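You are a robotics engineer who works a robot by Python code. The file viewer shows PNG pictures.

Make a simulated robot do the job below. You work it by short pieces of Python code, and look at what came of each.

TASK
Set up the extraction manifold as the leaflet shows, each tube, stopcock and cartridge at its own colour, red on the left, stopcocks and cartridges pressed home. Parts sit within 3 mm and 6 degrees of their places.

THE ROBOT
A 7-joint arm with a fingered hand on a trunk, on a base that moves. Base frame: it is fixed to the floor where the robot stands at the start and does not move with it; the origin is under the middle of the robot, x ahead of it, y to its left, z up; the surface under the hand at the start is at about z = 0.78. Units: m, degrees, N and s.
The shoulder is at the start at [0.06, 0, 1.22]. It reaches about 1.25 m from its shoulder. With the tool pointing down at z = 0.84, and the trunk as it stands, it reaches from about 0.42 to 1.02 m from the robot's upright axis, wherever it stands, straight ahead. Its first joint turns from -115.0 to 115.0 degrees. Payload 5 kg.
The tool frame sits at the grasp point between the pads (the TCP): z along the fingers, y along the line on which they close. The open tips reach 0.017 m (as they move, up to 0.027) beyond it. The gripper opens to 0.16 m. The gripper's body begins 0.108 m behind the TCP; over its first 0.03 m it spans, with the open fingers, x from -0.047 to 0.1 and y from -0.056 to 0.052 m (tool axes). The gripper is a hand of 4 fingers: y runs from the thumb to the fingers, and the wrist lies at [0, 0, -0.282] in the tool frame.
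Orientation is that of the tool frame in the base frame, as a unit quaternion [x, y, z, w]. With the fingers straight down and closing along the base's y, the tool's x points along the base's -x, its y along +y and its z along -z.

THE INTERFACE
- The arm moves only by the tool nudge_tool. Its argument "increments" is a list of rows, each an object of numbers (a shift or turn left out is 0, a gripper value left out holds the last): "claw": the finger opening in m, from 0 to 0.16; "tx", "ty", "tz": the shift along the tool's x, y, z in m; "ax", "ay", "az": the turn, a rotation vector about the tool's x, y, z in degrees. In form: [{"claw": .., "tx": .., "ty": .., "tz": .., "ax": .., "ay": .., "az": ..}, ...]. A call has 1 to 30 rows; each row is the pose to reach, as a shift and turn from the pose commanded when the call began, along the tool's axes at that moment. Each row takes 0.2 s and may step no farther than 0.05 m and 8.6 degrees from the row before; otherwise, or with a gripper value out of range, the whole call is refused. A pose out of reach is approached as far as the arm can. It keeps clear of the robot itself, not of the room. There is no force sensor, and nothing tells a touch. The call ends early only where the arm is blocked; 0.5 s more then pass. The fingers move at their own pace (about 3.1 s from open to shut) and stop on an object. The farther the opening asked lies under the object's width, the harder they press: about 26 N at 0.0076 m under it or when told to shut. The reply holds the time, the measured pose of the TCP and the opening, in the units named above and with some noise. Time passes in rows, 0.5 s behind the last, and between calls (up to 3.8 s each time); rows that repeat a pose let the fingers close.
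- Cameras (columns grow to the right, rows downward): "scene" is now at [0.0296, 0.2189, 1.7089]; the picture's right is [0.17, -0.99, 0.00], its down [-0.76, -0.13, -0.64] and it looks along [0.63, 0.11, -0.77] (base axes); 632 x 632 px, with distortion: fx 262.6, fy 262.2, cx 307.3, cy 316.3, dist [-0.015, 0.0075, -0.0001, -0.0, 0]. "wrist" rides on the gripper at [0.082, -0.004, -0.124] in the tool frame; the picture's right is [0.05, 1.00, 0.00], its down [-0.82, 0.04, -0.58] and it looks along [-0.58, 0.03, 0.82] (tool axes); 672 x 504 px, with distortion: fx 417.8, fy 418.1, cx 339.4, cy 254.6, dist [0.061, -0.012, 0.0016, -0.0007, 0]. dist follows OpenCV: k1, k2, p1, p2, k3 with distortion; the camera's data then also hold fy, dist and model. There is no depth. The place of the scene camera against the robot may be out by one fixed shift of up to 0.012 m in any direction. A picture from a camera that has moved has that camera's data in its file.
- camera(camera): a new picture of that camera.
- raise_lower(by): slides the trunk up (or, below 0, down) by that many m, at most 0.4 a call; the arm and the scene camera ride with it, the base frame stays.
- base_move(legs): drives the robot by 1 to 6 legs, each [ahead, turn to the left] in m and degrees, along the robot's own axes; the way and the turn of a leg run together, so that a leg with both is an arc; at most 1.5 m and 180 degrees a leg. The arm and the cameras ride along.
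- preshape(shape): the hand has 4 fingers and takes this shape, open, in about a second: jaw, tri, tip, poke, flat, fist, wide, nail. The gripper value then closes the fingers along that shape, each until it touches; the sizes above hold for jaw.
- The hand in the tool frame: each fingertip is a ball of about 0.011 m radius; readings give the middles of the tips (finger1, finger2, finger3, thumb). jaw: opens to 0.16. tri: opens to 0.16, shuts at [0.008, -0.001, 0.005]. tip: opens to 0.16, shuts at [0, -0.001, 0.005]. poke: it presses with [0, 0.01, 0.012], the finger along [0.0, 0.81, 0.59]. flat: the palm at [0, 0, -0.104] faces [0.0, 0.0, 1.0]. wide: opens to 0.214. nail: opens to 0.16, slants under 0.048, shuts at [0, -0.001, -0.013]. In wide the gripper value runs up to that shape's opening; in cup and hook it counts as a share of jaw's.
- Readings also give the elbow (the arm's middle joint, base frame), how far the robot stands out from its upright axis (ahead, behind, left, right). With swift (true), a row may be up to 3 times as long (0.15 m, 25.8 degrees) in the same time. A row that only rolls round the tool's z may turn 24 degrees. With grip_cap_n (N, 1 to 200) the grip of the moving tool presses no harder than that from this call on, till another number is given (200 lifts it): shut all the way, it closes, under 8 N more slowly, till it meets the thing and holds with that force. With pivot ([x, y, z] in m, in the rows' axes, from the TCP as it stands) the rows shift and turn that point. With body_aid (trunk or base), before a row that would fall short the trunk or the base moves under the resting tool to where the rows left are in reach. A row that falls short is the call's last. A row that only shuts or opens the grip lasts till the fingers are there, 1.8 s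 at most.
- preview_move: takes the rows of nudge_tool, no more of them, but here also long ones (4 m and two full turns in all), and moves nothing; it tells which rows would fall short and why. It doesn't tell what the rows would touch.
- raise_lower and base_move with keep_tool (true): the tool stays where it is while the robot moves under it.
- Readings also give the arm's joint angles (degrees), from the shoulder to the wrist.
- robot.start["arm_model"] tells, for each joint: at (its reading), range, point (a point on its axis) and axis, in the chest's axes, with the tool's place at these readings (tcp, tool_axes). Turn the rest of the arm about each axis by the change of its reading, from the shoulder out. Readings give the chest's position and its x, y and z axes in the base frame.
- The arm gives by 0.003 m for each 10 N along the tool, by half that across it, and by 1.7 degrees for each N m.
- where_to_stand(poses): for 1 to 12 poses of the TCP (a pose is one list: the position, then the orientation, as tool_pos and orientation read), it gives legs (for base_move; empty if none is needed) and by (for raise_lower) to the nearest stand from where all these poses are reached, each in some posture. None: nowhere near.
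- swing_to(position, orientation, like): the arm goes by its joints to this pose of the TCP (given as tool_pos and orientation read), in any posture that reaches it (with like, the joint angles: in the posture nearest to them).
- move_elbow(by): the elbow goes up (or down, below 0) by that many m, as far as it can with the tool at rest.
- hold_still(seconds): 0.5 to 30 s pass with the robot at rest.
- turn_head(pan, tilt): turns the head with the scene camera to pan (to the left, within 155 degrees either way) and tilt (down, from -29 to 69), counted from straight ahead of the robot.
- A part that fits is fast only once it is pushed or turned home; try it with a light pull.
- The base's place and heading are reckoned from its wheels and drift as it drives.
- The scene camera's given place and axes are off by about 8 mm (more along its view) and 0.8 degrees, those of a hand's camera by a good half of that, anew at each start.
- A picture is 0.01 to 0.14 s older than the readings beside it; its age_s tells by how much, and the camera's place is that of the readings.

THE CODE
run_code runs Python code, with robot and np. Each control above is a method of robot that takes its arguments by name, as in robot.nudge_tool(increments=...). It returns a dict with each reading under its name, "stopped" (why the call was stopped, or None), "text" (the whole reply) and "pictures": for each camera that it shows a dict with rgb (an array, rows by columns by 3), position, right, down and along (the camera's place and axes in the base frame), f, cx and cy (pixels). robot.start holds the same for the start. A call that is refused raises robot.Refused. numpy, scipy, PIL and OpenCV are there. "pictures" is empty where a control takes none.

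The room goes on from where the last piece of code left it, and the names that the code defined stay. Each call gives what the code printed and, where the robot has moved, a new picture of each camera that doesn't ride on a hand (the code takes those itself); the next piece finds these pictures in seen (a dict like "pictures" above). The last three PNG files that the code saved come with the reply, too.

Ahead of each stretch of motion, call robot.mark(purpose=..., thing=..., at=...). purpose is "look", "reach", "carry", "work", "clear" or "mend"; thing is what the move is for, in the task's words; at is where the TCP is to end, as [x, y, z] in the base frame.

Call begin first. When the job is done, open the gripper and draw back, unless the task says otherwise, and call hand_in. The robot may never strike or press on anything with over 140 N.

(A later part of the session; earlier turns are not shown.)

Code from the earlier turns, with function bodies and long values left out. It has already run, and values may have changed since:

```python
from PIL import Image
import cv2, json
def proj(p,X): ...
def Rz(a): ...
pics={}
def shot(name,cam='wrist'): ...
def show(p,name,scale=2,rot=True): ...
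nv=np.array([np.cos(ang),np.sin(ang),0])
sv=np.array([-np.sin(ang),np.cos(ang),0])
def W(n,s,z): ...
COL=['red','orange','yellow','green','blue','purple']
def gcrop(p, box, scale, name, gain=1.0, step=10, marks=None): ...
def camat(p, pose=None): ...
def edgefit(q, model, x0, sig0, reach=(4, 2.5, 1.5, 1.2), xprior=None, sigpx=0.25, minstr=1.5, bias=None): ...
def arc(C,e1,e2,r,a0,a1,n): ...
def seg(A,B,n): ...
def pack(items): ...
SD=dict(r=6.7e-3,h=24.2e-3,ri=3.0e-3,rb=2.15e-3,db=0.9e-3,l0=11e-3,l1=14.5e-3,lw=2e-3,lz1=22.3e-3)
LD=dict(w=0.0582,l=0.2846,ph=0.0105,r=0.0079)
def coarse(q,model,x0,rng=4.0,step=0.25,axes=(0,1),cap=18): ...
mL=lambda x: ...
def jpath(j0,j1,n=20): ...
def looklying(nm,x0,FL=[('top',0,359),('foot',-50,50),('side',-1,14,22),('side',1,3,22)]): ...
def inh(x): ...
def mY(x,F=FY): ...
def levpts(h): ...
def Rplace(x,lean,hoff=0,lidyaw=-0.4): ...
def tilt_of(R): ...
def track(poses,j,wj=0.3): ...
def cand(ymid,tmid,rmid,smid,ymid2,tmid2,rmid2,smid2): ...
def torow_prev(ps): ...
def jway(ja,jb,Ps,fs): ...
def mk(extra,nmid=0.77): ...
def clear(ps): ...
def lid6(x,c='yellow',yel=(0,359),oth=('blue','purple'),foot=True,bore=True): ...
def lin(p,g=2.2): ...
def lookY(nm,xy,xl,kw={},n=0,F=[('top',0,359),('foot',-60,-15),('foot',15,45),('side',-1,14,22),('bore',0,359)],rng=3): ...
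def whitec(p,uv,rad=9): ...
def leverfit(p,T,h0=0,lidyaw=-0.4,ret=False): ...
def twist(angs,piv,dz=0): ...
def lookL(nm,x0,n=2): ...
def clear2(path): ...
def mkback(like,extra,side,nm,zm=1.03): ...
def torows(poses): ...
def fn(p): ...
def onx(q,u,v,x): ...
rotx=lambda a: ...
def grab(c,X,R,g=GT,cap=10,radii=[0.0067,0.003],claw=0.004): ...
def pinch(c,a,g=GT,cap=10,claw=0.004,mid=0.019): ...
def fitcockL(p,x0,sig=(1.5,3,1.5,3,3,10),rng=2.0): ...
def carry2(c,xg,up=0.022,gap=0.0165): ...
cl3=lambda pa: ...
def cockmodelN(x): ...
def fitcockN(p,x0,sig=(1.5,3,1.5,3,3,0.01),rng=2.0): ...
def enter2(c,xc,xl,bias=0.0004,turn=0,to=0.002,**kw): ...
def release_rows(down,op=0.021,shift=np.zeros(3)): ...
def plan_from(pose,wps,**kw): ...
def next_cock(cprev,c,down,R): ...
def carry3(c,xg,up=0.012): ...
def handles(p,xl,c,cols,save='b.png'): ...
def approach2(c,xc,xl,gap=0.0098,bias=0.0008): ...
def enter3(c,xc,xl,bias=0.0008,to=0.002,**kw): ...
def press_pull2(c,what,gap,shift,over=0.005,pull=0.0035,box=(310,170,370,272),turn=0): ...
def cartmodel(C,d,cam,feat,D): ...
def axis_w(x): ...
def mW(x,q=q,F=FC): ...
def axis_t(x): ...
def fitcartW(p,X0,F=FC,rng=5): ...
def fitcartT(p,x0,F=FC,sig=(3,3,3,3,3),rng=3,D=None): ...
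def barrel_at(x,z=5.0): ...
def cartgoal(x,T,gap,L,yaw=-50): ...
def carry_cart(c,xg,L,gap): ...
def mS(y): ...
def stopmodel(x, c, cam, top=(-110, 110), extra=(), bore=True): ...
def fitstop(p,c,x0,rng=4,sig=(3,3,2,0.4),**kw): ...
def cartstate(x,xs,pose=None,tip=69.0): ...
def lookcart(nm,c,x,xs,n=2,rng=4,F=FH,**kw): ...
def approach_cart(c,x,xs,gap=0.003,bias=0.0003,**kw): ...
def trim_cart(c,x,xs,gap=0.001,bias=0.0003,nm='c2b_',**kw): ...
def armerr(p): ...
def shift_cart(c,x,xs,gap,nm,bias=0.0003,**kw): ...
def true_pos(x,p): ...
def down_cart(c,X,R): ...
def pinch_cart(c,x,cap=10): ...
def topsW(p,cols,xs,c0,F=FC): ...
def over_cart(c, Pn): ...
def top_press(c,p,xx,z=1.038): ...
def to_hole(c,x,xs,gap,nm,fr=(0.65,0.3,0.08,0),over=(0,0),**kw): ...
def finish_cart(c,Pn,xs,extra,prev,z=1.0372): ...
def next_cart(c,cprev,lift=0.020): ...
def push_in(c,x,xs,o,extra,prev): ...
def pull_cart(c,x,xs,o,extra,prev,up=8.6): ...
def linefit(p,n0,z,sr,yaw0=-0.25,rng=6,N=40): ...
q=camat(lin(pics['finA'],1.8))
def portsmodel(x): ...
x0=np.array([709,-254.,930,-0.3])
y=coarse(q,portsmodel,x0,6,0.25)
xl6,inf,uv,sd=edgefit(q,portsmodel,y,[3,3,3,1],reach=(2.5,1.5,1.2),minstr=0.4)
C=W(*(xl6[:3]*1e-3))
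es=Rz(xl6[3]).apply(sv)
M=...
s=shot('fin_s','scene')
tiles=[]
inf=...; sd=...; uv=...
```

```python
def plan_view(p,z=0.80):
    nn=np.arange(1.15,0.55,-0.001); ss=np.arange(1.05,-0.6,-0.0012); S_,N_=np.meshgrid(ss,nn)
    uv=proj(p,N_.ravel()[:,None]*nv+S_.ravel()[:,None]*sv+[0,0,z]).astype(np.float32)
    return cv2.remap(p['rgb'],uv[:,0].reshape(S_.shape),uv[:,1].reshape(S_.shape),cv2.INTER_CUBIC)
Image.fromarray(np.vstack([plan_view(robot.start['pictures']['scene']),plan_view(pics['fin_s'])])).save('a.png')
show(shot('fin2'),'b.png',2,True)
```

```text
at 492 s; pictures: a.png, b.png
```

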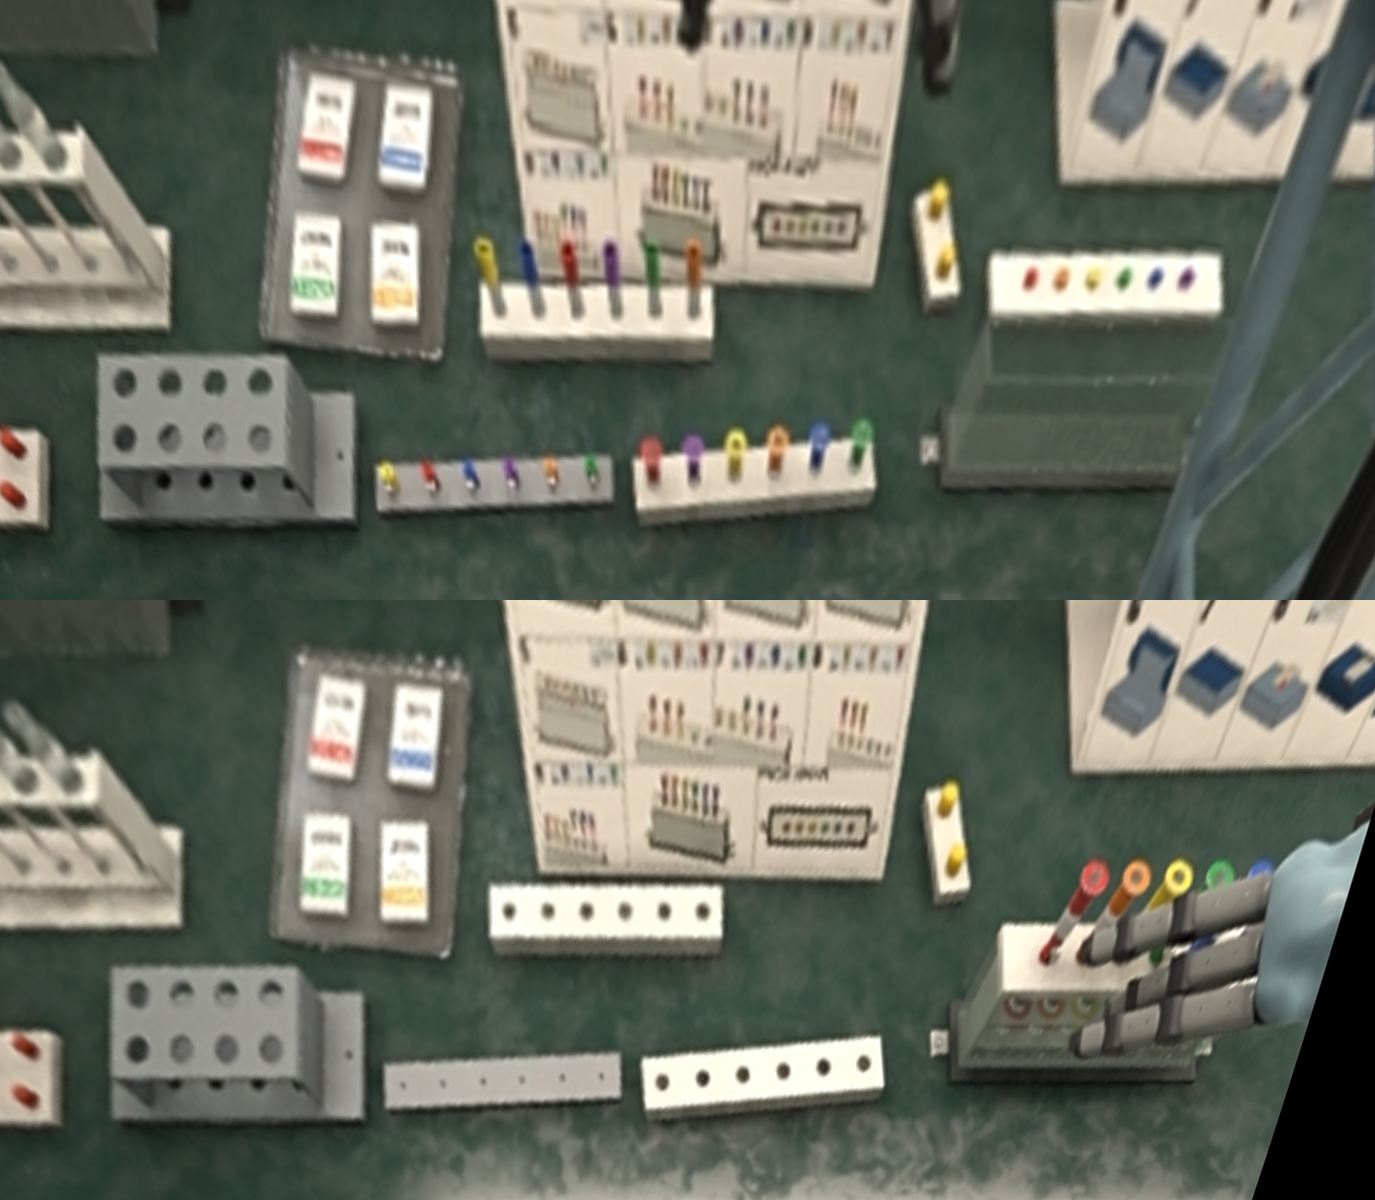

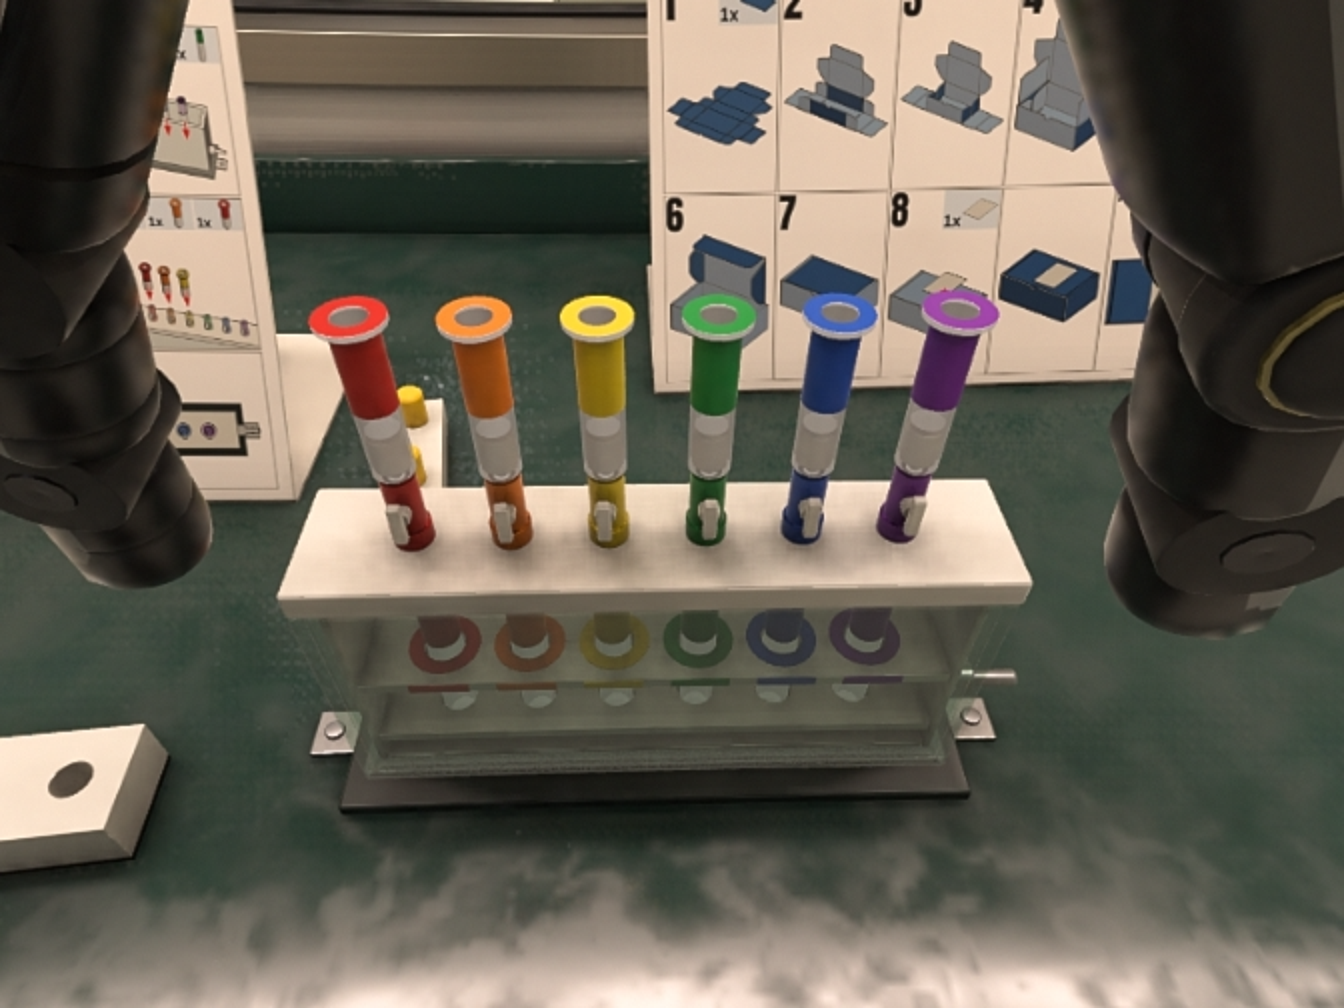

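Request:
hand_in()

```text
Handed in.
```

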